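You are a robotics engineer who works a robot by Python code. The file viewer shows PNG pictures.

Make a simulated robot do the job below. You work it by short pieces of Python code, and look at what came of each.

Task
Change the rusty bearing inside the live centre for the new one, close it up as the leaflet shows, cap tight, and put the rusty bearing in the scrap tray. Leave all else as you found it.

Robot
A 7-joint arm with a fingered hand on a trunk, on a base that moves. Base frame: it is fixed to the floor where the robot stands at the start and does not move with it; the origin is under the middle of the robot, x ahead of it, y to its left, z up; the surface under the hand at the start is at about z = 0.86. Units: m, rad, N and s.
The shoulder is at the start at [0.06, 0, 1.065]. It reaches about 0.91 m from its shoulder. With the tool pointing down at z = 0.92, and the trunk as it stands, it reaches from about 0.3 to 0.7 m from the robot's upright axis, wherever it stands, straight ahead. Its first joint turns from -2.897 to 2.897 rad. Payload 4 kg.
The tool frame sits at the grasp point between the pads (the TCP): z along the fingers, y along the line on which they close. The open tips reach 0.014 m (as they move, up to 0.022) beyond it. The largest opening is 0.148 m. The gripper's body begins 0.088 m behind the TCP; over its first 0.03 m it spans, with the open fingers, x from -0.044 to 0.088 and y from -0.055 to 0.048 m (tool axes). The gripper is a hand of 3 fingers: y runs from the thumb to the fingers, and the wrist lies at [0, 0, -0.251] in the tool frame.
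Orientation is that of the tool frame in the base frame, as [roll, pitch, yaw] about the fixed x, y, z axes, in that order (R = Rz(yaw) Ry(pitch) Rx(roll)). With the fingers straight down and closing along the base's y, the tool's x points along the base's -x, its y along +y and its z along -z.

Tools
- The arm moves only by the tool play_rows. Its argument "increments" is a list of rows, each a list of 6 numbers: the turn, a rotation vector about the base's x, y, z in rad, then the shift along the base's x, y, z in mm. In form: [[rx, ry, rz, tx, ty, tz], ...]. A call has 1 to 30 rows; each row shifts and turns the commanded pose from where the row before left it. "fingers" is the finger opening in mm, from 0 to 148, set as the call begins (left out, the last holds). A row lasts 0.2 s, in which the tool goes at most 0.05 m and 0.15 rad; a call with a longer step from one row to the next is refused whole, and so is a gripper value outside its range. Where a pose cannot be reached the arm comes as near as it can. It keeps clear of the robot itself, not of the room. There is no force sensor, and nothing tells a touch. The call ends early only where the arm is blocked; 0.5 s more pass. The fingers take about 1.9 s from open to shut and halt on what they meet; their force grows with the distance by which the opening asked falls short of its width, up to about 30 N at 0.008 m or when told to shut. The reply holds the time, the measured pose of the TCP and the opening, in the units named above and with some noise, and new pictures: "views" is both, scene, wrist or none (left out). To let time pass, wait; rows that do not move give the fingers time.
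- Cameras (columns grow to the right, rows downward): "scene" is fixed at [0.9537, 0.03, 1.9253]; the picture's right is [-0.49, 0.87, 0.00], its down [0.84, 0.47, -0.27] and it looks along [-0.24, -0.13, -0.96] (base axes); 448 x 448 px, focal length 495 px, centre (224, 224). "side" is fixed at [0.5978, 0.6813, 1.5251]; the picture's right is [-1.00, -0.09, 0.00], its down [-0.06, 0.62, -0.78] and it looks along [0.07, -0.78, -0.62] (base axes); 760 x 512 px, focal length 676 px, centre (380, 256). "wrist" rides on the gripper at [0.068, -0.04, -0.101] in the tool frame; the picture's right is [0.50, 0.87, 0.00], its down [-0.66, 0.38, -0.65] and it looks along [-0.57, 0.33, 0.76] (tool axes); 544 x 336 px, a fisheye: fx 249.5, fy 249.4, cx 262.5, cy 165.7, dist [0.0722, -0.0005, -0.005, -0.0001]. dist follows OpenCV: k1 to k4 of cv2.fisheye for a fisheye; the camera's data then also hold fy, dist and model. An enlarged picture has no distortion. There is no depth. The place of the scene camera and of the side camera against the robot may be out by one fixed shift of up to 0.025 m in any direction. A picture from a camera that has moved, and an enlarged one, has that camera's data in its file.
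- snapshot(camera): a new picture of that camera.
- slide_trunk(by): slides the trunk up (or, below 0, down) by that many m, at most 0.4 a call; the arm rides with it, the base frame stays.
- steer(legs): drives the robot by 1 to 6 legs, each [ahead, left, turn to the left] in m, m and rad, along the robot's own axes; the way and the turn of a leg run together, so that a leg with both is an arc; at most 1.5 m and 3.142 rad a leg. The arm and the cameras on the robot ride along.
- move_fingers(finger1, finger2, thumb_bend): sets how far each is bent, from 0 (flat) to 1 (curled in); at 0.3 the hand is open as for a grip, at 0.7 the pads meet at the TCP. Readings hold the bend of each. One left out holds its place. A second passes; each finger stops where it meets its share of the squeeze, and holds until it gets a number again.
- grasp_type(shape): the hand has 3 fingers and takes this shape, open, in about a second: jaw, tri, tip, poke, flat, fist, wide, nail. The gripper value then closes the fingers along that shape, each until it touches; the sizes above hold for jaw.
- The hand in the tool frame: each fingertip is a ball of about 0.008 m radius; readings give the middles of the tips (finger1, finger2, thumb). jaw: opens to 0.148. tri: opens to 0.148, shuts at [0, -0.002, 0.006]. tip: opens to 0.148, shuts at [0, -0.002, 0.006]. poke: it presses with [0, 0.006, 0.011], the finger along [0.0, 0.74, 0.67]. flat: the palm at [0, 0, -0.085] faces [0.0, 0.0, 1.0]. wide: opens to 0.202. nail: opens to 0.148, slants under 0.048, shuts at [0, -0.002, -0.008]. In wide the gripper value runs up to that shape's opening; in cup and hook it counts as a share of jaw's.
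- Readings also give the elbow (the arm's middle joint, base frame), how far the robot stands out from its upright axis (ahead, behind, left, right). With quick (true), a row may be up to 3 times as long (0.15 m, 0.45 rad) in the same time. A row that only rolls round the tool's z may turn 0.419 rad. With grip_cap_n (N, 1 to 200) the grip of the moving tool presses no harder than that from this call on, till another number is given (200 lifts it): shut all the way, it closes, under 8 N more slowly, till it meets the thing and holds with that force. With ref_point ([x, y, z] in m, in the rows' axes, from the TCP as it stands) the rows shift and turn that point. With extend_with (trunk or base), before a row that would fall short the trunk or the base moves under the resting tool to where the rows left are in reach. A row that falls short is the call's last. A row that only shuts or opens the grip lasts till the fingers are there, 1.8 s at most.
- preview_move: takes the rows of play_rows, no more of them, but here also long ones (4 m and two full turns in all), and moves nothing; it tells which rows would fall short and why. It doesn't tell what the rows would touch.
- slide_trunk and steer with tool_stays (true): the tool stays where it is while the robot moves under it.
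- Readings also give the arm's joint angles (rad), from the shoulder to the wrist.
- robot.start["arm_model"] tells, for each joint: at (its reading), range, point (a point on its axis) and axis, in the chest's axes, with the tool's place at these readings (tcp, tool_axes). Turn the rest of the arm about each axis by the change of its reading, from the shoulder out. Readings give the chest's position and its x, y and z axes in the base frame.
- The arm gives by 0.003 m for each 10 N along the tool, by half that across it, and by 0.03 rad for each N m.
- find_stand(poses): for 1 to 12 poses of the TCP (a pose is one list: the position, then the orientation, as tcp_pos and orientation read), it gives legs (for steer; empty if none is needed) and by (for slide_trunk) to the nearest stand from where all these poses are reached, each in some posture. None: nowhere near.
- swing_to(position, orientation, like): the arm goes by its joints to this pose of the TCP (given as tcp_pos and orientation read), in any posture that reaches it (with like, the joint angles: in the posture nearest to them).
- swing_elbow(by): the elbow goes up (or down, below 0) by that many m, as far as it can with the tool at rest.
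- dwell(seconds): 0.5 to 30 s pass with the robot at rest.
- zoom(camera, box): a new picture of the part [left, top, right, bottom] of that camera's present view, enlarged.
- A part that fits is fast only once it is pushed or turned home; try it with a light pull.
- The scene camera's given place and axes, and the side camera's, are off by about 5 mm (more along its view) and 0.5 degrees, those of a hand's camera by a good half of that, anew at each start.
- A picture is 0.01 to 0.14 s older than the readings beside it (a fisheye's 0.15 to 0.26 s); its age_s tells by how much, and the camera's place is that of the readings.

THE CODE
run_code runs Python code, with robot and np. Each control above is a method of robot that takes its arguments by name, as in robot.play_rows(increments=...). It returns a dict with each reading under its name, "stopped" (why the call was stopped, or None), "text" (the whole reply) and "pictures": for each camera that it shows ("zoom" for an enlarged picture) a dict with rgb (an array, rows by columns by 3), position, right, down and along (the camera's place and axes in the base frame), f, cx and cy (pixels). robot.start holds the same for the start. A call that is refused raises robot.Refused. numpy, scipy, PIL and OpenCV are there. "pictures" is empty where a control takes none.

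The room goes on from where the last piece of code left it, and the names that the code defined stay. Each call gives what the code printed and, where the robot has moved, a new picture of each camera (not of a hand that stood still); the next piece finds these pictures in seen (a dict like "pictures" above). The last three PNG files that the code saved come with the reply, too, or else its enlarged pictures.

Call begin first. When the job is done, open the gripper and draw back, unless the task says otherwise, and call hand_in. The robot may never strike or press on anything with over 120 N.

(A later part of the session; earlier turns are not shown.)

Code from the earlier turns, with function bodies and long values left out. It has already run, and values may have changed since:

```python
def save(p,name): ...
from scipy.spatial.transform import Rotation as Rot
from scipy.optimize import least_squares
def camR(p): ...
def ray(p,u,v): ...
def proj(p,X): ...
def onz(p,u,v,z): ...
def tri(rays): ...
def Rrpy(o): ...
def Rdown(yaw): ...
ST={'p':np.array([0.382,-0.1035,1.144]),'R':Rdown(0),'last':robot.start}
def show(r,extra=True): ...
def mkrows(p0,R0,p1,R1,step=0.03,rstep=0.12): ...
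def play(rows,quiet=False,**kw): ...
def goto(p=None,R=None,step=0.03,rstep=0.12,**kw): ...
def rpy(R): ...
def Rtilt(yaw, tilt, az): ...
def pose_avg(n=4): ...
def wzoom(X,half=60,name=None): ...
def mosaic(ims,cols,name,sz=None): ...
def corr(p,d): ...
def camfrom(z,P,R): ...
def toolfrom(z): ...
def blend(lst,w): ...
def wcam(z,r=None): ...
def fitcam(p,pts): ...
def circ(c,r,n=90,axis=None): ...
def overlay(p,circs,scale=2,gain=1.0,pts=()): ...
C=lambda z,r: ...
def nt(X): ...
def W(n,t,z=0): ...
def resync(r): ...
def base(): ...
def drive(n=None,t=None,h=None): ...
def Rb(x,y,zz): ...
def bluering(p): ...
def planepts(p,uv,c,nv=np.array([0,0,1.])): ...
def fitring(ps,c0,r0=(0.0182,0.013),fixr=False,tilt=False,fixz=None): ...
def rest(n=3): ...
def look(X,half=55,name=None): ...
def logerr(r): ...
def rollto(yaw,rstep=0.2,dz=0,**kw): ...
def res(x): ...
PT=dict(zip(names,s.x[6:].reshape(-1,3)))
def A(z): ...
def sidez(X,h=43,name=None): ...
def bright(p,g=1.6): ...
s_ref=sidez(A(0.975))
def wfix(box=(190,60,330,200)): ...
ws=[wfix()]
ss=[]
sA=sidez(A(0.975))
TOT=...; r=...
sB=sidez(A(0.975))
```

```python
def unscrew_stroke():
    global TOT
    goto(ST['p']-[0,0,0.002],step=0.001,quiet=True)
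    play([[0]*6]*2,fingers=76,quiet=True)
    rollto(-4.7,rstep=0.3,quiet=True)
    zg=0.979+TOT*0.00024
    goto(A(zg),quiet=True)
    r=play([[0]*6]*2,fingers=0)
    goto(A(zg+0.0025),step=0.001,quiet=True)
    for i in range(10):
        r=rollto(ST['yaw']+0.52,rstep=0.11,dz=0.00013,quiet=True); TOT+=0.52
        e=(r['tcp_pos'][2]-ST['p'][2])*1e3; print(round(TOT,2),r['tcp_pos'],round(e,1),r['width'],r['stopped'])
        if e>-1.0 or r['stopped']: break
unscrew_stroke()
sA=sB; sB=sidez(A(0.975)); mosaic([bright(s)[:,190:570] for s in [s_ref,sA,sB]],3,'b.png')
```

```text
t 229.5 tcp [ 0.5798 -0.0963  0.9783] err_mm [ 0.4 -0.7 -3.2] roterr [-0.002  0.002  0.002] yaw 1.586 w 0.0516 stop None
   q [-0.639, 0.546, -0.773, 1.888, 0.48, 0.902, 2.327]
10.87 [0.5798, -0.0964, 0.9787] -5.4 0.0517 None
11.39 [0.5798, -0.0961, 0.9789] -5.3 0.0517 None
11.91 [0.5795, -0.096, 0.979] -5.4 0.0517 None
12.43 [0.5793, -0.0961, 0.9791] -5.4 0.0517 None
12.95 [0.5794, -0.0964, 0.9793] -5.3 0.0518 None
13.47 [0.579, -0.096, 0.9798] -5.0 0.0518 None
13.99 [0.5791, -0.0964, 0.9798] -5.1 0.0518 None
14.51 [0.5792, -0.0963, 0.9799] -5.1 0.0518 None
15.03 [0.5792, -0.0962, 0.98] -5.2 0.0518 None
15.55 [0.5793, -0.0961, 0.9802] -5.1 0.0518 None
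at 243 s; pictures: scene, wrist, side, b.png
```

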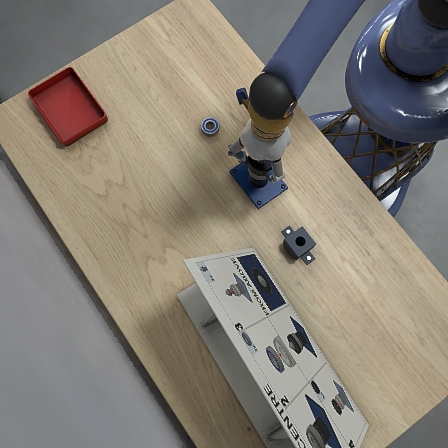

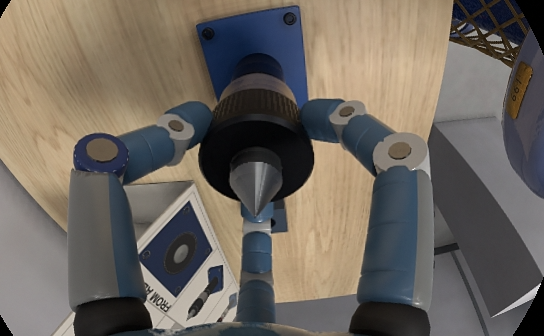

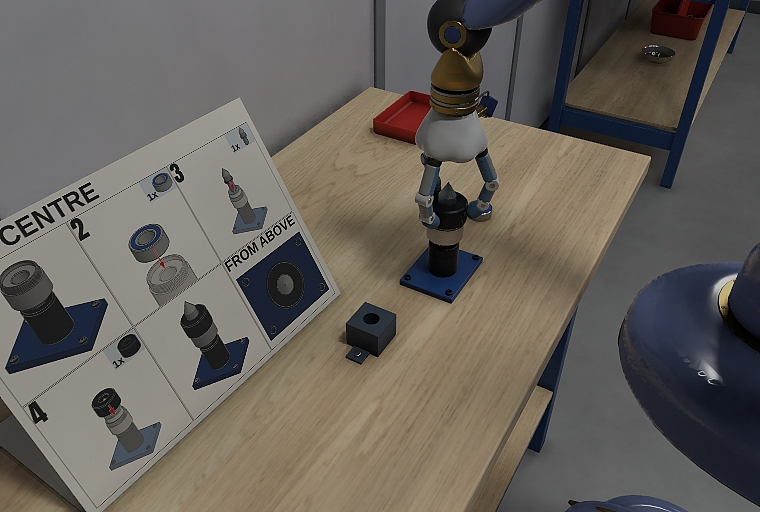

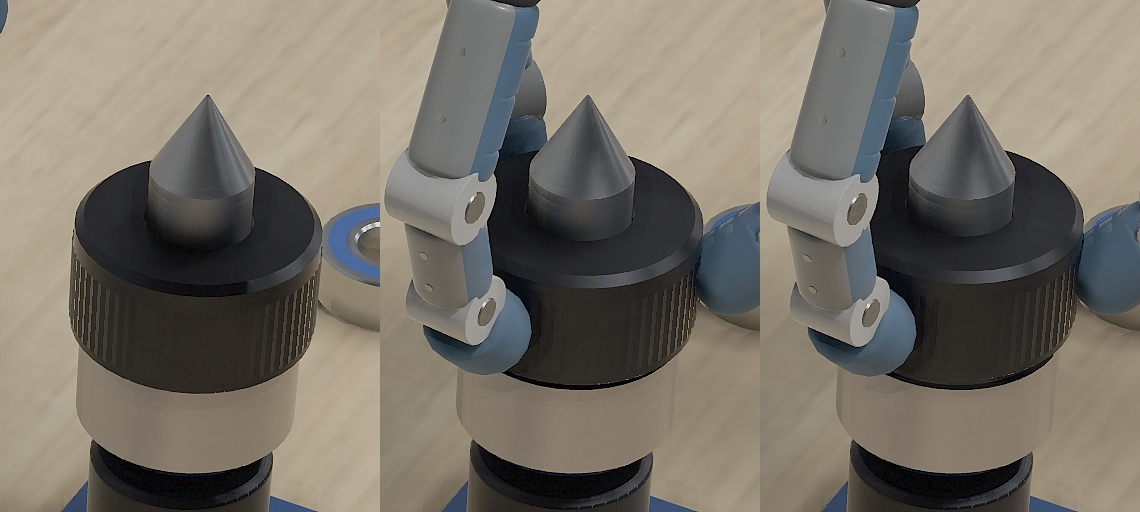

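```python
r=rest(); show(r); print(r['text'])
r=goto(ST['p']-[0,0,0.002],step=0.001)
r=play([[0]*6]*2,fingers=76); r=rest(); show(r)
print(robot.preview_move(increments=[[0]*6])['text'])
for y in [-1,-2.5,-4.7]:
    r=rollto(y,rstep=0.3); print(r['chest position'])
print(robot.preview_move(increments=[[0]*6])['text'],r['fingertips'])
```

```text
t 244.1 tcp [ 0.5793 -0.0962  0.9802] err_mm [-0.1 -0.6 -5.1] roterr [0.002 0.002 0.002] yaw 0.502 w 0.0518 stop None
   q [0.255, 0.449, 0.356, 1.887, -0.204, 0.845, -2.297]
t: 244.1
tcp_pos: [0.5793, -0.0962, 0.9802]
orientation: [3.139, -0.001, -2.64]
width: 0.0518
shape: jaw
bend: [0.57, 0.57, 0.56]
fingertips: [[0.0289, 0.0154, 0.0046], [-0.0285, 0.0168, 0.0047], [-0.0001, -0.0327, 0.0052]]
joint angles: [0.255, 0.449, 0.356, 1.887, -0.204, 0.845, -2.297]
elbow: [0.3227, -0.0284, 1.419]
joints allow a turn about the tool's z of: [6.283, -1.396]
trunk travel left (down, up): [-0.566, 0.024]
robot x, y, heading: [0.1237, 0.0965, -0.424]
stands out: [0.559, 0.329, 0.314, 0.303]
chest position: [0.1249, 0.0976, 1.1307]
chest axes: [[0.9087, -0.4175, -0.0003], [0.4175, 0.9087, -0.0001], [0.0003, -0.0001, 1.0]]
t 244.7 tcp [ 0.5793 -0.0962  0.9799] err_mm [-0.1 -0.6 -3.4] roterr [0.    0.001 0.002] yaw 0.502 w 0.0518 stop None
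   q [0.255, 0.449, 0.356, 1.887, -0.204, 0.843, -2.297]
t 246.3 tcp [ 0.5792 -0.0961  0.9798] err_mm [-0.2 -0.5 -3.5] roterr [-0.     0.002  0.002] yaw 0.502 w 0.0755 stop None
   q [0.255, 0.449, 0.354, 1.887, -0.206, 0.845, -2.297]
t 247.0 tcp [ 0.5792 -0.0961  0.9798] err_mm [-0.2 -0.5 -3.5] roterr [-0.     0.002  0.002] yaw 0.502 w 0.0755 stop None
   q [0.255, 0.449, 0.354, 1.887, -0.206, 0.845, -2.297]
every row is in reach
fingertips at the last pose, as now bent (base frame): [[0.533, -0.095, 0.974], [0.603, -0.056, 0.975], [0.601, -0.135, 0.974]]
t 248.5 tcp [ 0.5789 -0.0961  0.9801] err_mm [-0.5 -0.5 -3.2] roterr [ 0.003 -0.003  0.001] yaw -0.999 w 0.0755 stop None
   q [0.005, 0.424, 0.044, 1.89, -0.019, 0.827, -0.955]
[0.1248, 0.0977, 1.1307]
t 249.9 tcp [ 0.5797 -0.0958  0.9813] err_mm [ 0.3 -0.2 -2. ] roterr [ 0.001 -0.003  0.002] yaw -2.498 w 0.0755 stop None
   q [-0.25, 0.436, -0.269, 1.888, 0.154, 0.834, 0.4]
[0.1248, 0.0977, 1.1307]
t 252.0 tcp [ 0.5794 -0.0957  0.9814] err_mm [ 0.  -0.1 -1.9] roterr [-0.005 -0.004  0.001] yaw 1.585 w 0.0755 stop None
   q [-0.649, 0.546, -0.787, 1.892, 0.485, 0.902, 2.325]
[0.1246, 0.0978, 1.131]
every row is in reach
fingertips at the last pose, as now bent (base frame): [[0.557, -0.136, 0.974], [0.556, -0.056, 0.975], [0.624, -0.095, 0.974]] [[0.0401, 0.0234, 0.006], [-0.0395, 0.0234, 0.005], [-0.0001, -0.0449, 0.0065]]
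at 252 s; pictures: scene, wrist, side
```

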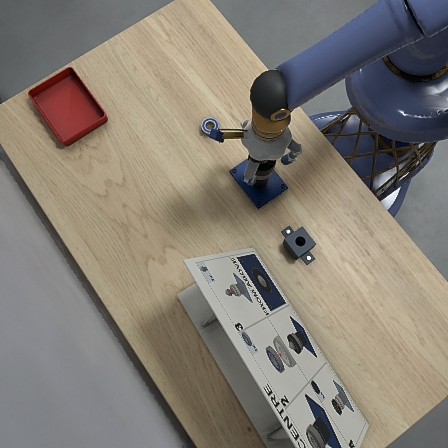

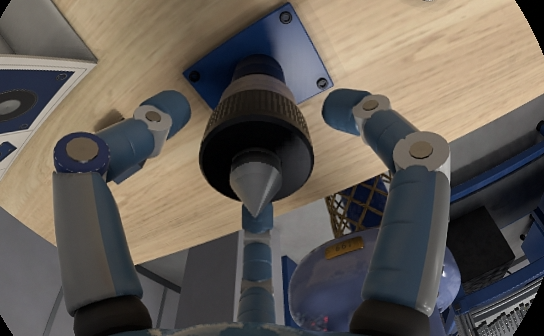

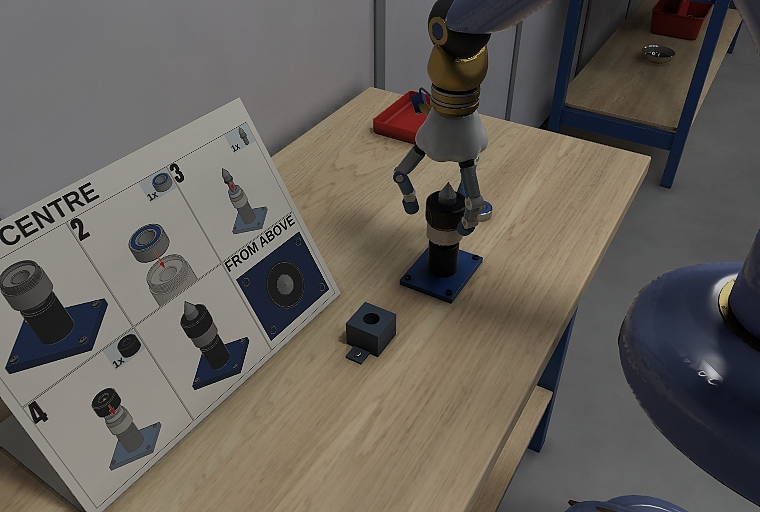

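```python
ST['p']=ST['p']+[0,0,-0.0025]
def unscrew_go(n=10):
    global TOT
    zg=0.979+TOT*0.00024
    goto(A(zg))
    r=play([[0]*6]*2,fingers=0)
    goto(A(zg+0.0025),step=0.001)
    e0=None
    for i in range(n):
        r=rollto(ST['yaw']+0.52,rstep=0.11,dz=0.00013,quiet=True); TOT+=0.52
        e=(r['tcp_pos'][2]-ST['p'][2])*1e3; print(round(TOT,2),r['tcp_pos'],round(e,1),r['width'],r['stopped'])
        if r['stopped']: break
unscrew_go()
sA=sB; sB=sidez(A(0.975)); mosaic([bright(s)[:,190:570] for s in [s_ref,sA,sB]],3,'b.png')
```

```text
t 252.5 tcp [ 0.5793 -0.0953  0.9819] err_mm [-0.1  0.3 -0.8] roterr [-0.005 -0.004  0.001] yaw 1.585 w 0.0755 stop None
   q [-0.651, 0.545, -0.789, 1.89, 0.483, 0.906, 2.328]
t 254.3 tcp [ 0.5802 -0.0954  0.9822] err_mm [ 0.8  0.2 -0.5] roterr [-0.003 -0.004  0.001] yaw 1.585 w 0.052 stop None
   q [-0.651, 0.545, -0.787, 1.888, 0.485, 0.904, 2.327]
t 255.0 tcp [ 0.5801 -0.0955  0.9825] err_mm [ 0.7  0.1 -2.7] roterr [-0.003 -0.002  0.001] yaw 1.585 w 0.052 stop None
   q [-0.651, 0.545, -0.787, 1.888, 0.483, 0.908, 2.327]
16.07 [0.58, -0.0952, 0.9827] -2.7 0.052 None
16.59 [0.5801, -0.0955, 0.9818] -3.7 0.052 None
17.11 [0.5798, -0.0955, 0.982] -3.6 0.052 None
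17.63 [0.5792, -0.0949, 0.9828] -3.0 0.052 None
18.15 [0.5789, -0.0951, 0.9829] -3.0 0.0522 None
18.67 [0.5789, -0.0965, 0.9815] -4.5 0.0522 None
19.19 [0.5791, -0.0967, 0.9816] -4.5 0.0521 None
19.71 [0.5793, -0.0969, 0.9818] -4.5 0.0516 None
20.23 [0.5793, -0.0956, 0.9821] -4.3 0.0516 None
20.75 [0.5794, -0.0953, 0.9823] -4.2 0.0515 None
at 268 s; pictures: scene, wrist, side, b.png
```

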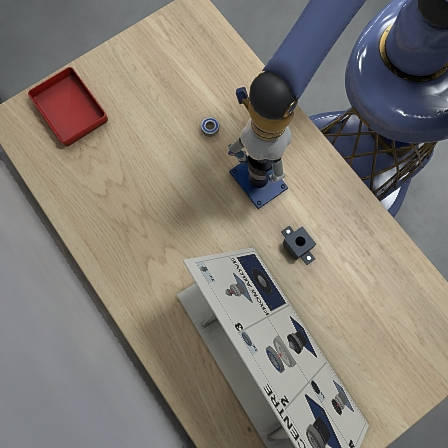

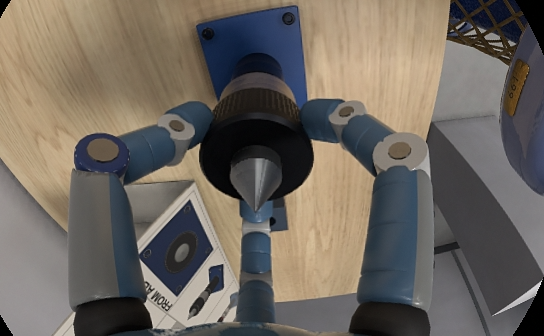

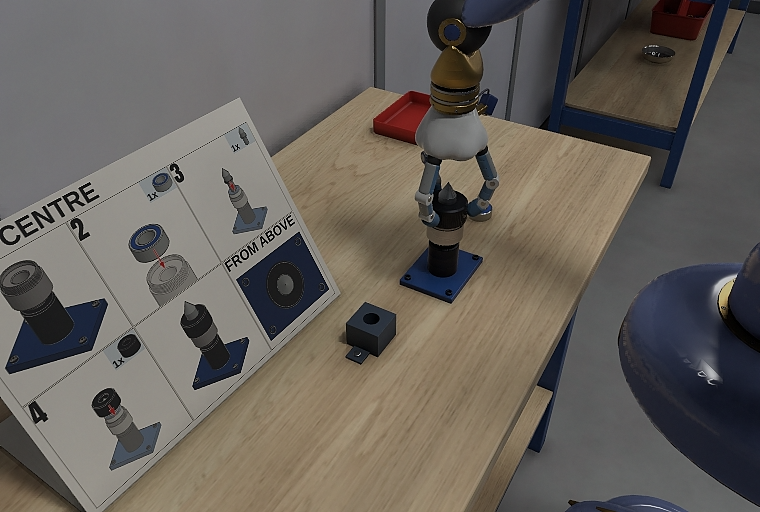

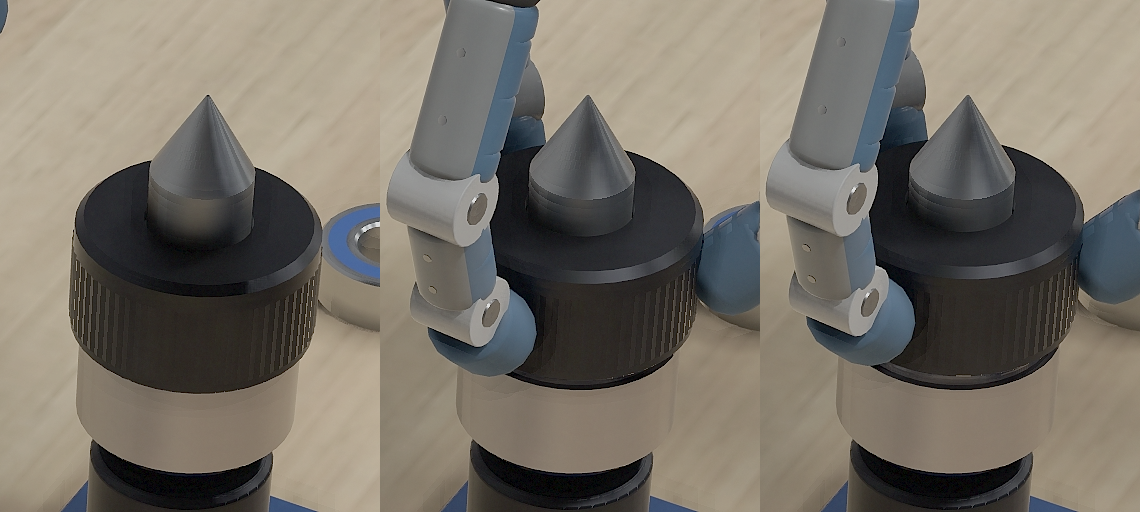

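```python
print(robot.preview_move(increments=[[0]*6])['text'])
r=goto(ST['p']+[0,0,0.003],step=0.001); print(robot.preview_move(increments=[[0]*6])['text'])
r=rest(); show(r); print(robot.preview_move(increments=[[0]*6])['text'])
sA=sB; sB=sidez(A(0.975)); mosaic([bright(s)[:,190:570] for s in [s_ref,sA,sB]],3,'b.png')
```

```text
every row is in reach
fingertips at the last pose, as now bent (base frame): [[0.546, -0.096, 0.979], [0.597, -0.068, 0.979], [0.595, -0.124, 0.979]]
t 268.9 tcp [ 0.5796 -0.0962  0.9838] err_mm [ 0.2 -0.6 -5.7] roterr [-0.003  0.006  0.007] yaw 0.507 w 0.0516 stop None
   q [0.248, 0.438, 0.346, 1.883, -0.195, 0.857, -2.309]
every row is in reach
fingertips at the last pose, as now bent (base frame): [[0.546, -0.096, 0.982], [0.597, -0.068, 0.982], [0.595, -0.125, 0.981]]
t 269.6 tcp [ 0.5796 -0.0961  0.9838] err_mm [ 0.2 -0.5 -5.7] roterr [-0.003  0.006  0.007] yaw 0.507 w 0.0516 stop None
   q [0.248, 0.436, 0.346, 1.885, -0.195, 0.857, -2.311]
every row is in reach
fingertips at the last pose, as now bent (base frame): [[0.546, -0.096, 0.982], [0.597, -0.068, 0.982], [0.595, -0.125, 0.981]]
at 270 s; pictures: scene, wrist, side, b.png
```

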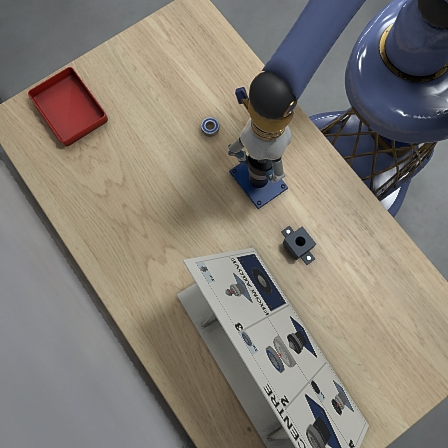

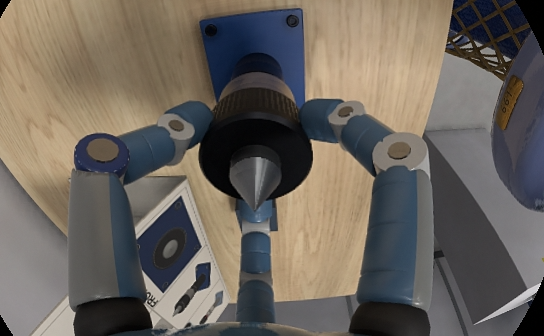

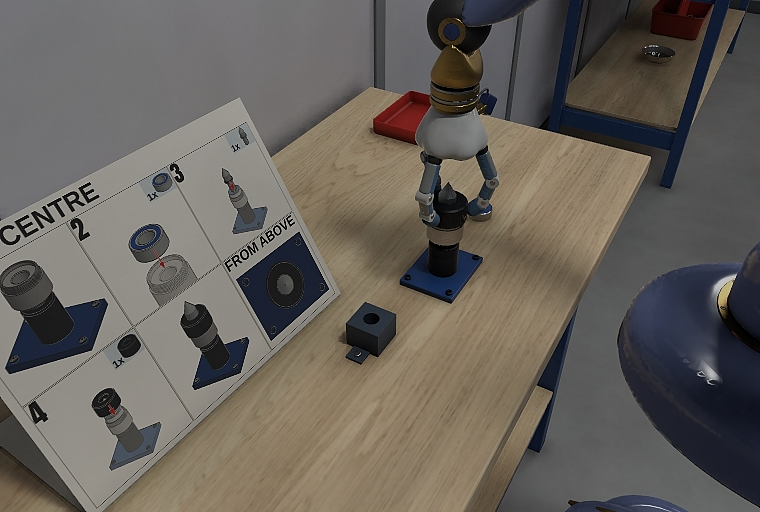

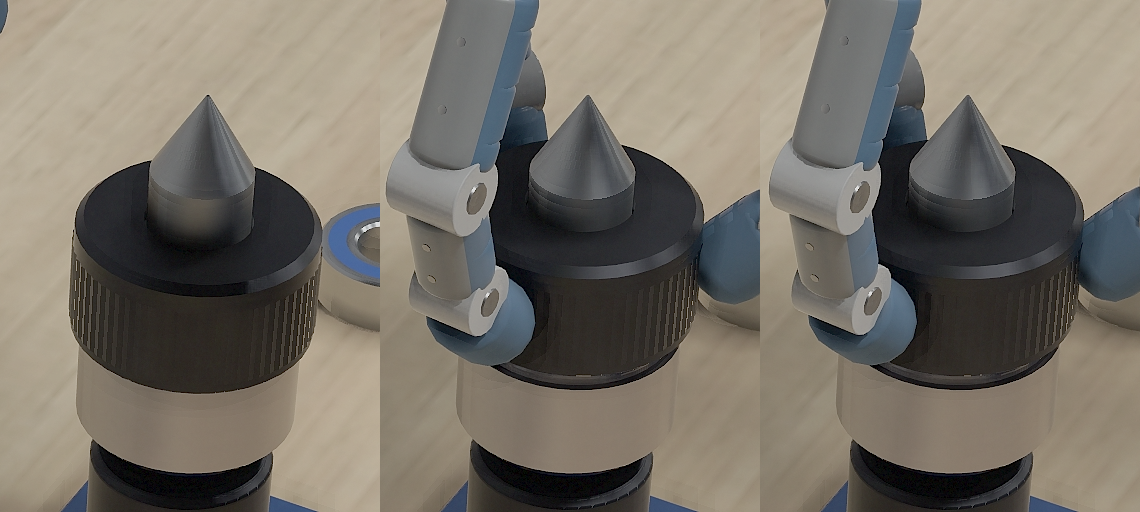

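```python
r=goto(ST['p']-[0,0,0.004],step=0.001)
for dz in [0,0.04,0.08,0.14,0.24,0.44,0.74]:
    print(dz,robot.preview_move(increments=[[0,0,0,0,0,dz]]*30)['text'].split(':')[-1], robot.preview_move(increments=[[0,0,-0.01,0,0,dz]]*30)['text'].split(':')[-1])
```

```text
t 270.5 tcp [ 0.5799 -0.0962  0.9833] err_mm [ 0.5 -0.6 -2.2] roterr [-0.001  0.006  0.004] yaw 0.504 w 0.0515 stop None
   q [0.246, 0.442, 0.344, 1.881, -0.197, 0.855, -2.306]
0  [[0.546, -0.096, 0.978], [0.597, -0.068, 0.978], [0.595, -0.124, 0.977]]  [[0.548, -0.086, 0.978], [0.605, -0.074, 0.978], [0.586, -0.127, 0.977]]
0.04  [[0.546, -0.096, 0.978], [0.597, -0.068, 0.978], [0.595, -0.124, 0.977]]  [[0.548, -0.086, 0.978], [0.605, -0.074, 0.978], [0.586, -0.127, 0.977]]
0.08  [[0.546, -0.096, 0.981], [0.597, -0.068, 0.981], [0.595, -0.124, 0.98]]  [[0.548, -0.086, 0.981], [0.605, -0.074, 0.981], [0.586, -0.127, 0.98]]
0.14  [[0.546, -0.096, 0.981], [0.597, -0.068, 0.981], [0.595, -0.124, 0.98]]  [[0.548, -0.086, 0.981], [0.605, -0.074, 0.981], [0.586, -0.127, 0.98]]
0.24  [[0.546, -0.096, 0.984], [0.597, -0.068, 0.984], [0.595, -0.124, 0.983]]  [[0.548, -0.086, 0.984], [0.605, -0.074, 0.984], [0.586, -0.127, 0.983]]
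0.44  [[0.546, -0.096, 0.99], [0.597, -0.068, 0.99], [0.595, -0.124, 0.989]]  [[0.548, -0.086, 0.99], [0.605, -0.074, 0.99], [0.586, -0.127, 0.989]]
0.74  [[0.546, -0.096, 0.999], [0.597, -0.068, 0.999], [0.595, -0.124, 0.998]]  [[0.548, -0.086, 0.999], [0.605, -0.074, 0.999], [0.586, -0.127, 0.998]]
at 271 s; pictures: scene, wrist, side
```

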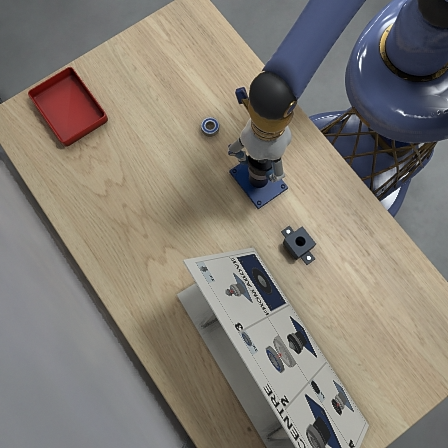

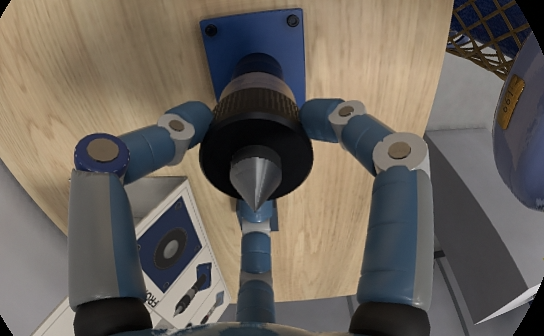

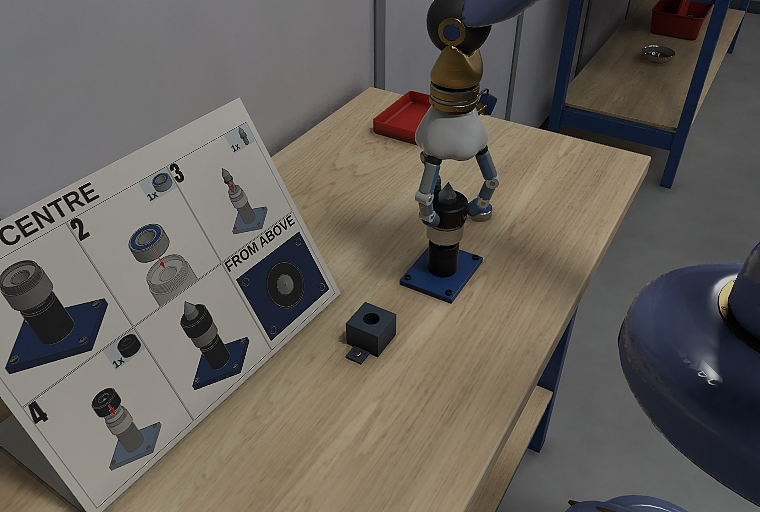

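```python
import re,json
def quant(rows):
    c=np.cumsum(np.array(rows,float),0); c=np.c_[np.round(c[:,:3],3),np.round(c[:,3:],1)]
    d=np.diff(np.vstack([np.zeros(6),c]),axis=0)
    return [[round(float(v),3) for v in row[:3]]+[round(float(v),1) for v in row[3:]] for row in d]
def play(rows,quiet=False,**kw):
    r=None; rows=quant(rows)
    for i in range(0,len(rows),30):
        ch=rows[i:i+30]
        r=robot.play_rows(increments=ch,**kw)
        for row in ch:
            ST['p']=ST['p']+np.array(row[3:])/1e3; ST['R']=Rot.from_rotvec(row[:3]).as_matrix()@ST['R']
        ST['last']=r
        if r['stopped']:
            print('STOPPED',r['text']); break
    if not quiet: show(r,False)
    return r
def prevtips(rz):
    out=[]
    for k in range(10):
        t=robot.preview_move(increments=[[0,0,rz,0.1*k,0.1*k,0.1*k]])['text']
        out.append(np.array(json.loads(t[t.index('[[',t.index('fingertips')):].split('\n')[0]))-1e-4*k)
    return np.mean(out,0)
def cmdpose():
    sg=-1 if ST['yaw']>-2 else 1
    a=prevtips(0); b=prevtips(sg*3.1416)
    c=(a+b).mean(0)/2+[0,0,0.006]
    n=np.cross(a[1]-a[0],a[2]-a[0]); n/=np.linalg.norm(n); n*=np.sign(n[2])
    return c,n
play([[0]*6]*2,fingers=76)
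c,n=cmdpose(); print(c,n,ST['p'],ST['R'][:,2])
```

```text
t 272.1 tcp [ 0.58   -0.0961  0.9841] err_mm [ 0.6 -0.5 -1.4] roterr [0.    0.007 0.004] yaw 0.504 w 0.0759 stop None
[ 0.5794 -0.0956  0.9836] [-0.0053 -0.0112  0.9999] [ 0.5794 -0.0956  0.9855] [-0.  0. -1.]
at 272 s; pictures: scene, wrist, side
```

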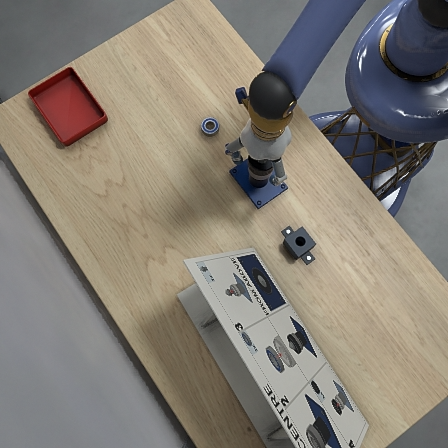

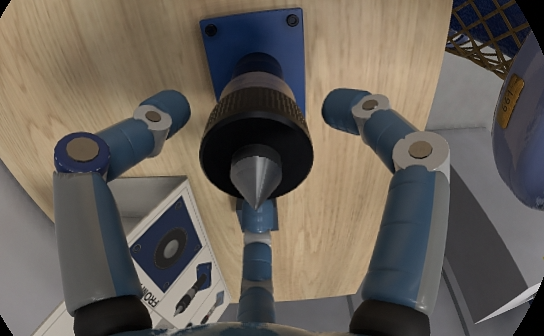

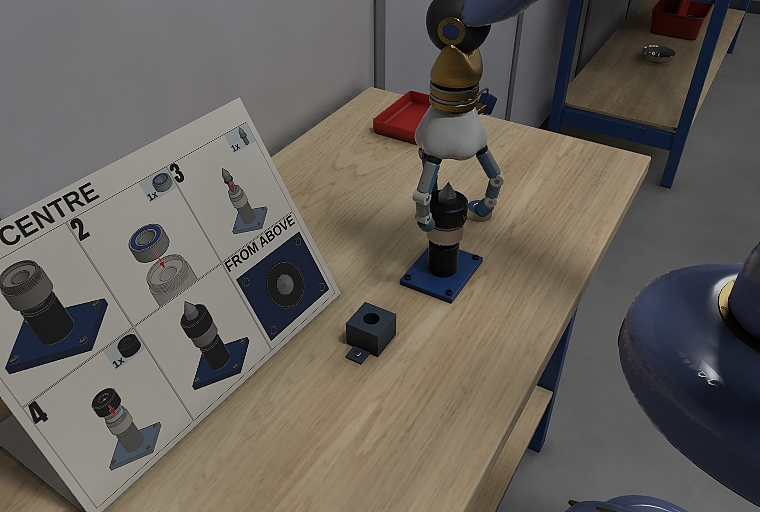

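```python
ST['p'][2]=0.9838
LOG=[]
for y in [-1,-2.2,-3.4,-4.7]:
    r=rollto(y,rstep=0.3); logerr(r)
unscrew_go()
sA=sB; sB=sidez(A(0.975)); mosaic([bright(s)[:,190:570] for s in [s_ref,sA,sB]],3,'b.png')
```

```text
t 273.6 tcp [ 0.5799 -0.0957  0.9837] err_mm [ 0.5 -0.1 -0.1] roterr [-0.001  0.002  0.001] yaw -0.999 w 0.0759 stop None
t 274.9 tcp [ 0.5796 -0.0959  0.9838] err_mm [ 0.2 -0.3  0. ] roterr [ 0.     0.002 -0.004] yaw -2.204 w 0.0759 stop None
t 276.2 tcp [ 0.58   -0.096   0.9836] err_mm [ 0.6 -0.4 -0.2] roterr [-0.001 -0.001  0.001] yaw 2.885 w 0.0759 stop None
t 277.6 tcp [ 0.5801 -0.0958  0.9835] err_mm [ 0.7 -0.2 -0.3] roterr [-0.     0.005 -0.001] yaw 1.583 w 0.0759 stop None
t 278.0 tcp [ 0.5799 -0.096   0.9843] err_mm [ 0.5 -0.4  0.3] roterr [-0.     0.005  0.006] yaw 1.59 w 0.0759 stop None
t 279.6 tcp [ 0.5813 -0.0952  0.9841] err_mm [1.9 0.4 0.1] roterr [-0.     0.005  0.007] yaw 1.591 w 0.0516 stop None
t 280.4 tcp [ 0.5812 -0.0951  0.9843] err_mm [ 1.8  0.5 -2.2] roterr [-0.001  0.005  0.006] yaw 1.59 w 0.0518 stop None
21.27 [0.5812, -0.095, 0.9845] -2.1 0.0514 None
21.79 [0.5791, -0.0951, 0.9833] -3.4 0.0519 None
22.31 [0.5788, -0.0951, 0.9835] -3.3 0.0519 None
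22.83 [0.5787, -0.0953, 0.9837] -3.2 0.0513 None
23.35 [0.5793, -0.0956, 0.984] -3.0 0.0513 None
23.87 [0.5792, -0.0959, 0.9842] -2.9 0.0513 None
24.39 [0.5803, -0.096, 0.9841] -3.1 0.0512 None
24.91 [0.5803, -0.0959, 0.9842] -3.1 0.0512 None
25.43 [0.581, -0.0962, 0.9848] -2.6 0.0513 None
25.95 [0.5811, -0.0959, 0.9849] -2.6 0.0513 None
at 294 s; pictures: scene, wrist, side, b.png
```

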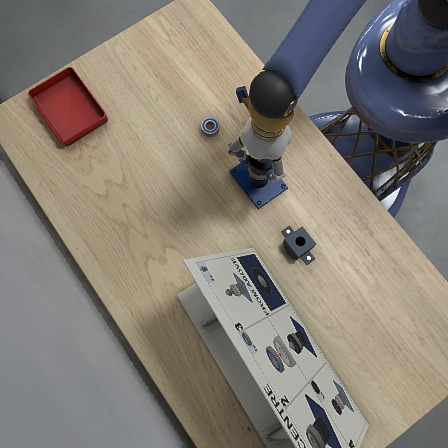

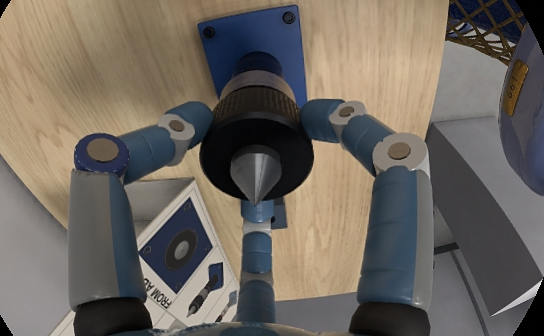

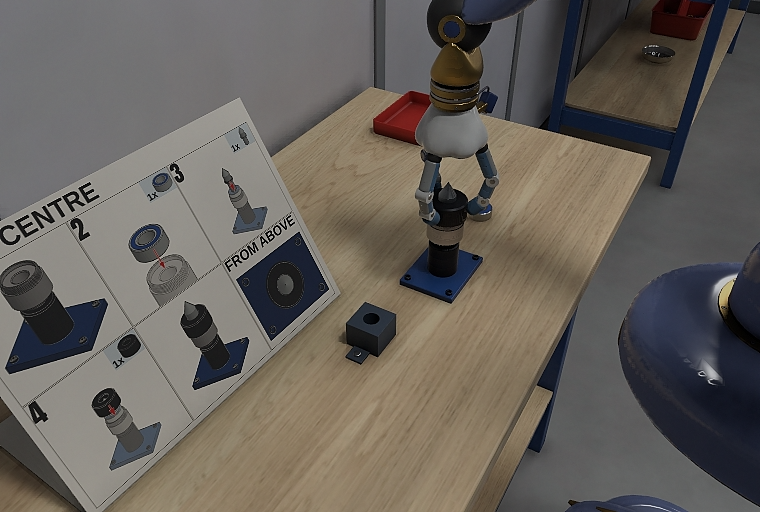

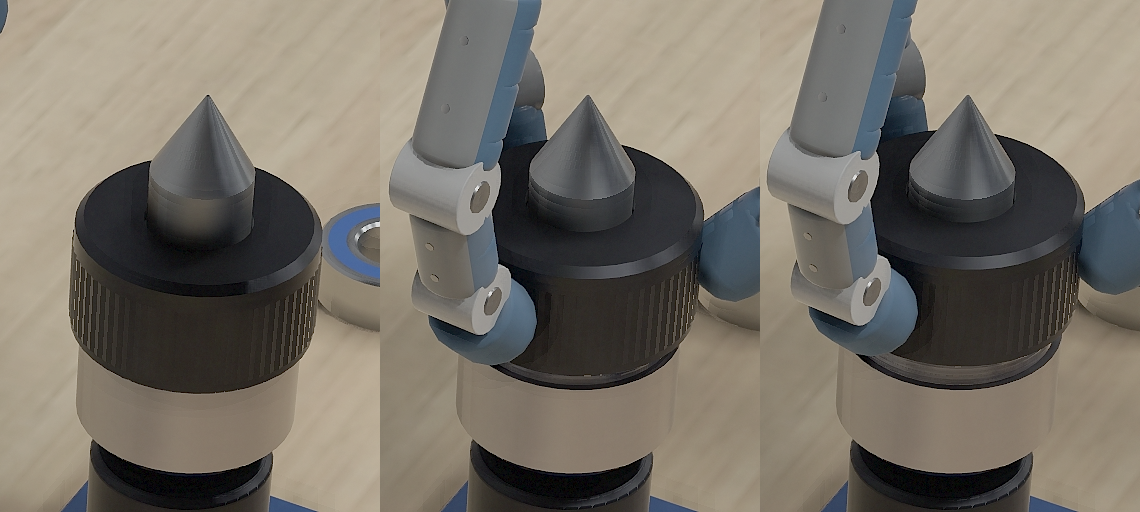

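```python
r=rest(); show(r)
r=goto(ST['p']+[0,0,0.003],step=0.001); r=rest(); show(r)
sA=sB; sB=sidez(A(0.975)); mosaic([bright(s)[:,190:570] for s in [s_ref,sA,sB]],3,'b.png')
```

```text
t 294.4 tcp [ 0.5811 -0.096   0.985 ] err_mm [ 1.7 -0.4 -2.5] roterr [-0.     0.003 -0.001] yaw 0.499 w 0.0513 stop None
   q [0.241, 0.436, 0.339, 1.878, -0.188, 0.862, -2.309]
t 295.4 tcp [ 0.5796 -0.0955  0.9898] err_mm [ 0.2  0.1 -0.7] roterr [-0.     0.003 -0.001] yaw 0.499 w 0.0513 stop None
t 296.1 tcp [ 0.5795 -0.0955  0.9898] err_mm [ 0.1  0.1 -0.7] roterr [-0.     0.003 -0.001] yaw 0.499 w 0.0513 stop None
   q [0.243, 0.429, 0.34, 1.876, -0.185, 0.869, -2.309]
at 296 s; pictures: scene, wrist, side, b.png
```

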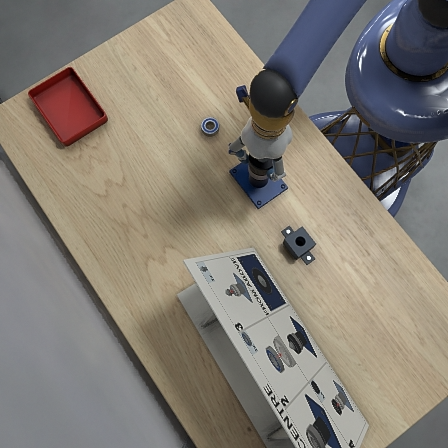

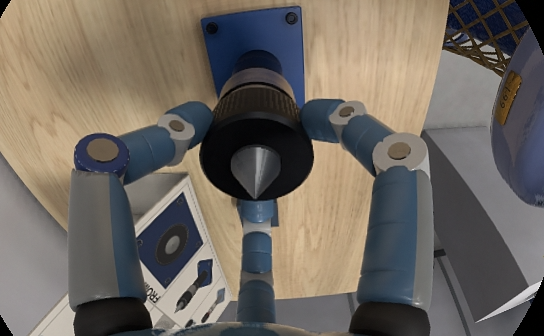

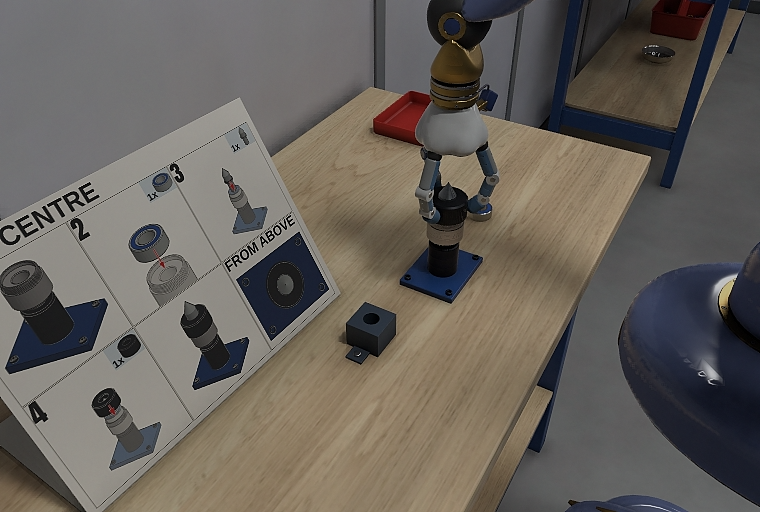

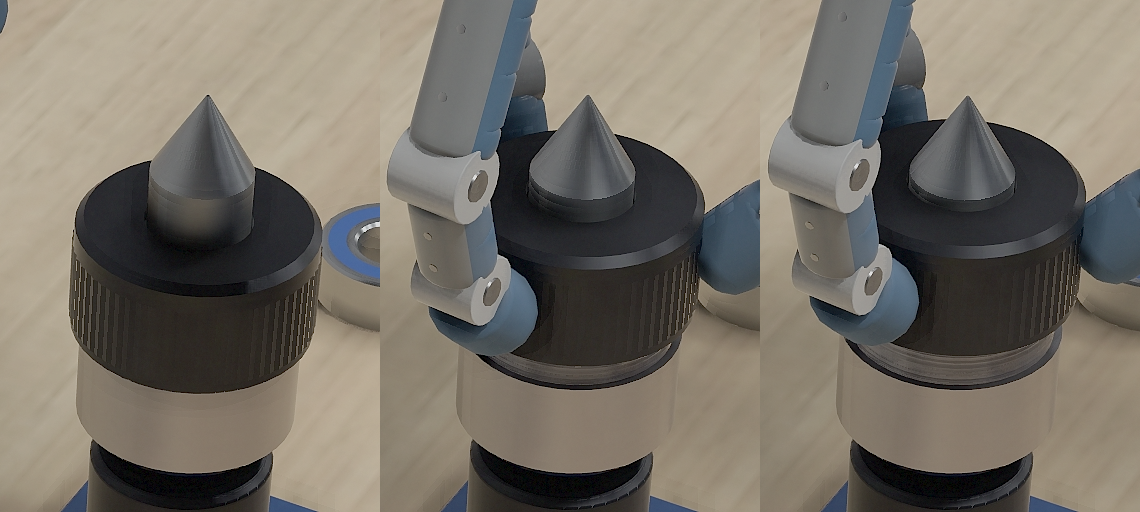

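```python
r=goto(A(1.005),step=0.002); rest(); s1=sidez(A(0.99))
r=goto(A(1.03),step=0.003); rest(); s2=sidez(A(0.99))
r=goto(A(1.075),step=0.008); rest(); s3=sidez(A(0.99)); mosaic([bright(s)[:,190:570] for s in [s1,s2,s3]],3,'b.png')
```

```text
t 297.9 tcp [ 0.5804 -0.0969  1.0038] err_mm [ 1.  -1.3 -1.2] roterr [-0.     0.003 -0.001] yaw 0.499 w 0.0513 stop None
t 300.7 tcp [ 0.5795 -0.0949  1.0296] err_mm [ 0.1  0.7 -0.4] roterr [-0.     0.003 -0.001] yaw 0.499 w 0.0513 stop None
t 303.0 tcp [ 0.5795 -0.0959  1.0755] err_mm [ 0.1 -0.3  0.5] roterr [-0.     0.003 -0.001] yaw 0.499 w 0.0516 stop None
at 304 s; pictures: scene, wrist, side, b.png
```

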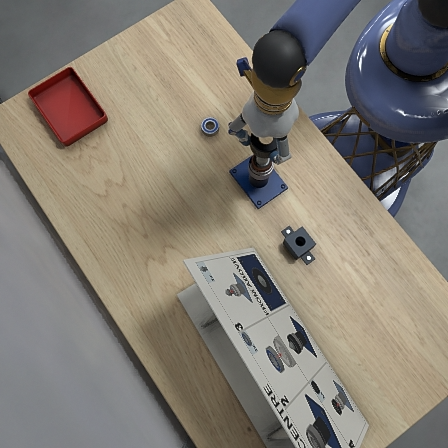

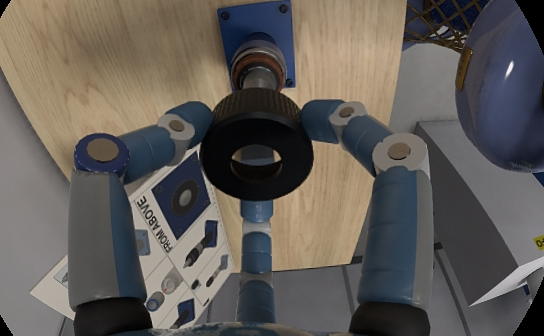

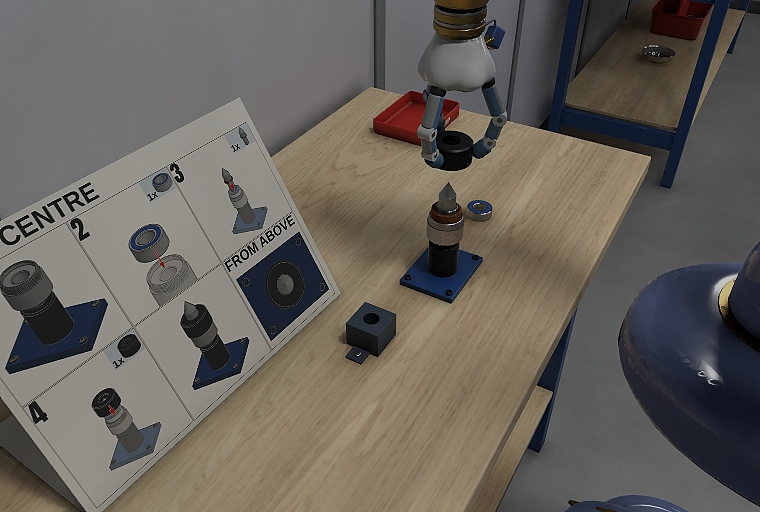

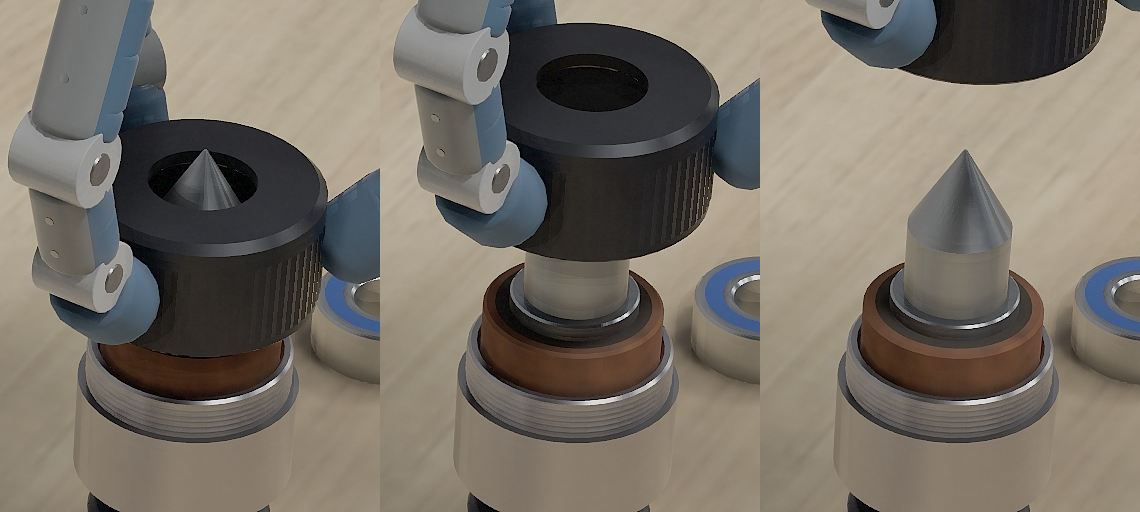

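```python
PC=W(0.465,0.285,0.881)
sref2=sidez(A(0.975))
rollto(0.0,quiet=True)
r=goto([PC[0],PC[1],1.075],step=0.025)
r=goto([PC[0],PC[1],0.895],step=0.02)
r=goto([PC[0],PC[1],0.8795],step=0.002); r=rest(); show(r)
s1=sidez([PC[0],PC[1],0.88])
r=play([[0]*6]*2,fingers=78)
r=goto([PC[0],PC[1],0.94],step=0.012); rest()
s2=sidez([PC[0],PC[1],0.88]); mosaic([bright(s1),bright(s2)],2,'b.png')
r=goto([PC[0],PC[1],1.0],step=0.02)
```

```text
t 306.6 tcp [0.541  0.063  1.0745] err_mm [-0.8  0.8 -0.5] roterr [-0.001  0.002  0.003] yaw 0.003 w 0.0516 stop None
t 309.0 tcp [0.5413 0.0623 0.8935] err_mm [-0.5  0.1 -1.5] roterr [0.002 0.004 0.003] yaw 0.003 w 0.0516 stop None
t 310.7 tcp [0.5419 0.0624 0.882 ] err_mm [0.1 0.2 2.5] roterr [-0.001  0.004  0.003] yaw 0.003 w 0.0515 stop None
t 311.4 tcp [0.5418 0.0624 0.882 ] err_mm [-0.   0.2  2.5] roterr [-0.001  0.004  0.003] yaw 0.003 w 0.0515 stop None
   q [-0.143, 0.517, 0.293, 2.203, -0.323, 0.468, -1.312]
t 313.0 tcp [0.5418 0.0634 0.8788] err_mm [-0.   1.2 -0.7] roterr [0.002 0.004 0.003] yaw 0.003 w 0.0782 stop None
t 314.6 tcp [0.5405 0.0618 0.9407] err_mm [-1.3 -0.4  0.7] roterr [0.002 0.002 0.003] yaw 0.003 w 0.0781 stop None
t 316.6 tcp [0.5415 0.0611 0.9987] err_mm [-0.3 -1.1 -1.3] roterr [0.002 0.002 0.005] yaw 0.005 w 0.0781 stop None
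at 317 s; pictures: scene, wrist, side, b.png
```

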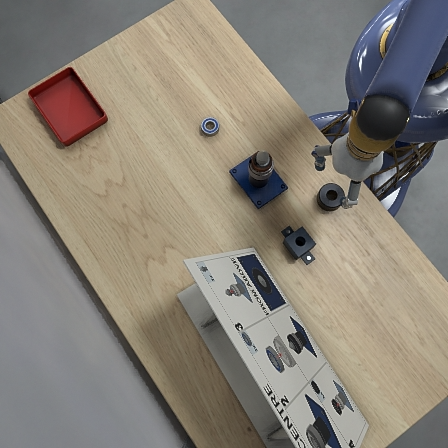

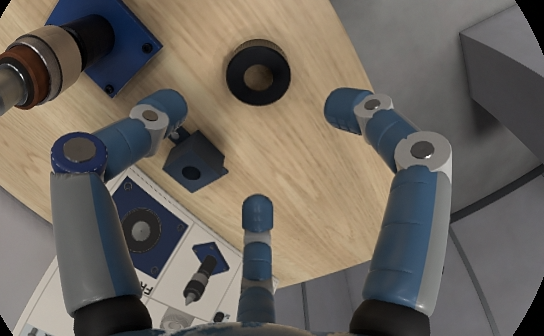

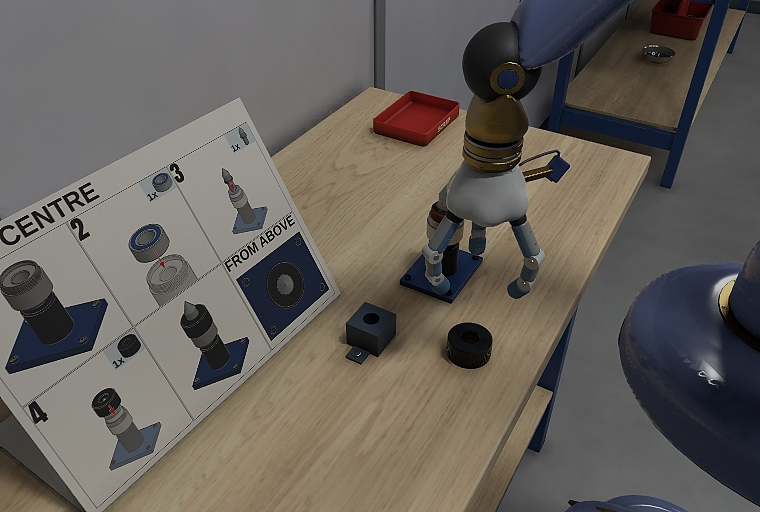

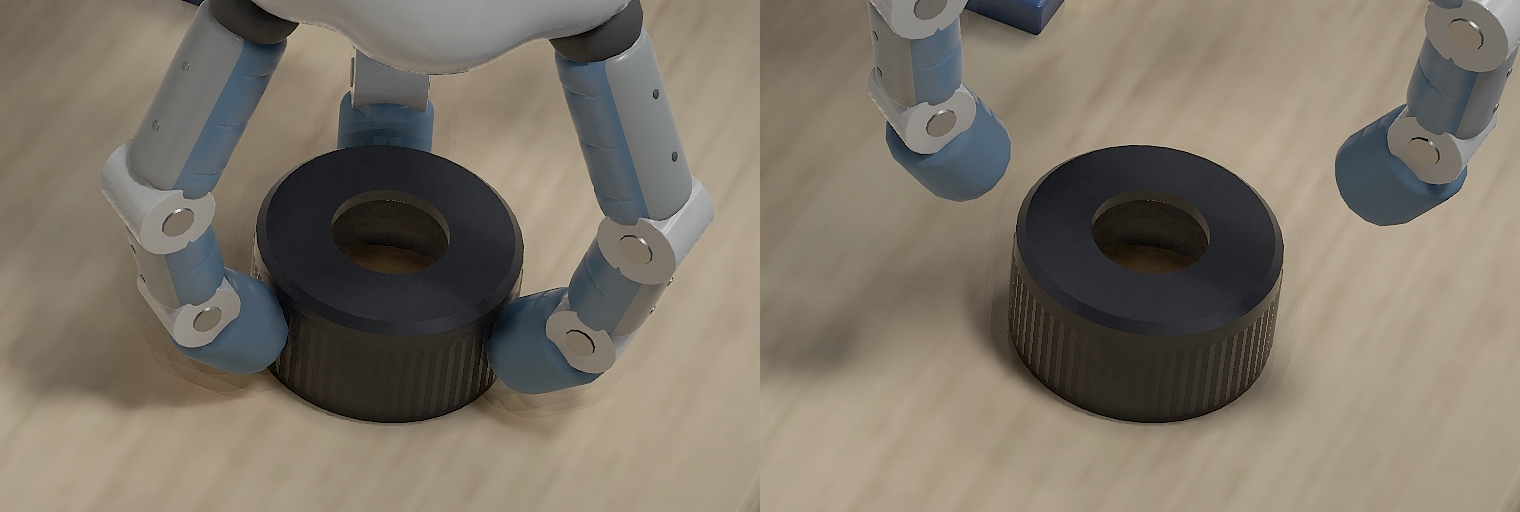

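```python
from scipy.ndimage import map_coordinates,gaussian_filter
def edgepts(p,c,rad,win,sign=0,angs=None,nv=(0,0,1),chan=None,sig=1.0):
    g=p['rgb'].astype(float); g=np.log(8+(g.mean(2) if chan is None else g@np.array(chan))); g=gaussian_filter(g,sig)
    angs=np.linspace(0,2*np.pi,120,endpoint=False) if angs is None else angs
    rr=np.linspace(rad-win,rad+win,61); out=[];st=[]
    for a in angs:
        P=np.array(c)+np.c_[rr*np.cos(a),rr*np.sin(a),-(rr*np.cos(a)*nv[0]+rr*np.sin(a)*nv[1])/nv[2]]
        uv=proj(p,P)
        if uv.min()<2 or uv[:,0].max()>g.shape[1]-3 or uv[:,1].max()>g.shape[0]-3: continue
        d=np.gradient(map_coordinates(g,[uv[:,1],uv[:,0]],order=1)); d=np.abs(d) if sign==0 else d*sign
        k=np.argmax(d[2:-2])+2; out.append(uv[k]); st.append(d[k])
    return np.array(out),np.array(st)
def fitcirc(ps,c0,r0,win=0.003,sign=0,fixz=False,fixr=False,it=3,**kw):
    x=np.r_[c0,r0]
    for k in range(it):
        E=[edgepts(p,x[:3],x[3],win/(1+k),sign,**kw)[0] for p in ps]
        def res(y):
            o=[(np.linalg.norm(planepts(p,uv,y[:3])-y[:3],axis=1)-y[3])*1e3*np.linalg.norm(x[:3]-p['position'])/np.linalg.norm(y[:3]-p['position']) for p,uv in zip(ps,E)]
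            return np.r_[np.concatenate(o)]
        free=[0,1]+([] if fixz else [2])+([] if fixr else [3])
        def f(v):
            y=x.copy(); y[free]=v; return res(y)
        s=least_squares(f,x[free],x_scale=0.001,loss='cauchy',f_scale=0.2); x[free]=s.x
    return x,float(np.median(np.abs(s.fun)))
H=PT['hole'].copy(); print(H)
r=goto([H[0],H[1],1.0],step=0.025,fingers=100); r=goto([H[0],H[1],0.945],step=0.02)
HV=[]
for y in [0.3,-1.2,-2.7]:
    rollto(y); HV.append(look(H,45))
x,e=fitcirc(HV,H,0.0105,win=0.005,sign=1); print(x,e)
for p in HV: print(fitcirc([p],x[:3],x[3],win=0.003,sign=1,fixz=True))
mosaic([overlay(p,[(x[:3],x[3])],1,1.6) for p in HV],3,'a.png')
cs=[C(1.0,0.012),C(0.981,0.0148),C(0.9775,0.0148),C(0.976,0.021),C(0.967,0.0237),C(0.959,0.026)]
save(overlay(sref2,cs,2,1.6)[:,380:1140],'b.png')
```

```text
[0.6712 0.0514 0.898 ]
t 318.2 tcp [0.6711 0.0513 1.0003] err_mm [-0.1 -0.1  0.3] roterr [0.003 0.006 0.005] yaw 0.005 w 0.0978 stop None
t 319.1 tcp [0.672  0.0514 0.9421] err_mm [ 0.8  0.  -2.9] roterr [0.003 0.006 0.003] yaw 0.003 w 0.0978 stop None
t 319.9 tcp [0.671  0.0535 0.9437] err_mm [-0.2  2.1 -1.3] roterr [0.    0.004 0.005] yaw 0.305 w 0.0978 stop None
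t 322.5 tcp [0.6705 0.0534 0.9442] err_mm [-0.7  2.  -0.8] roterr [ 0.005 -0.002  0.   ] yaw -1.2 w 0.0978 stop None
t 325.2 tcp [0.6708 0.0534 0.9441] err_mm [-0.4  2.  -0.9] roterr [ 0.003 -0.002  0.   ] yaw -2.7 w 0.0978 stop None
[0.6687 0.0505 0.8994 0.011 ] 0.053368299538807715
(array([0.6686, 0.0506, 0.8994, 0.011 ]), 0.031340574715315)
(array([0.6687, 0.0505, 0.8994, 0.0109]), 0.03131835870262463)
(array([0.6687, 0.0506, 0.8994, 0.011 ]), 0.03084839073227262)
at 326 s; pictures: scene, wrist, side, a.png, b.png
```

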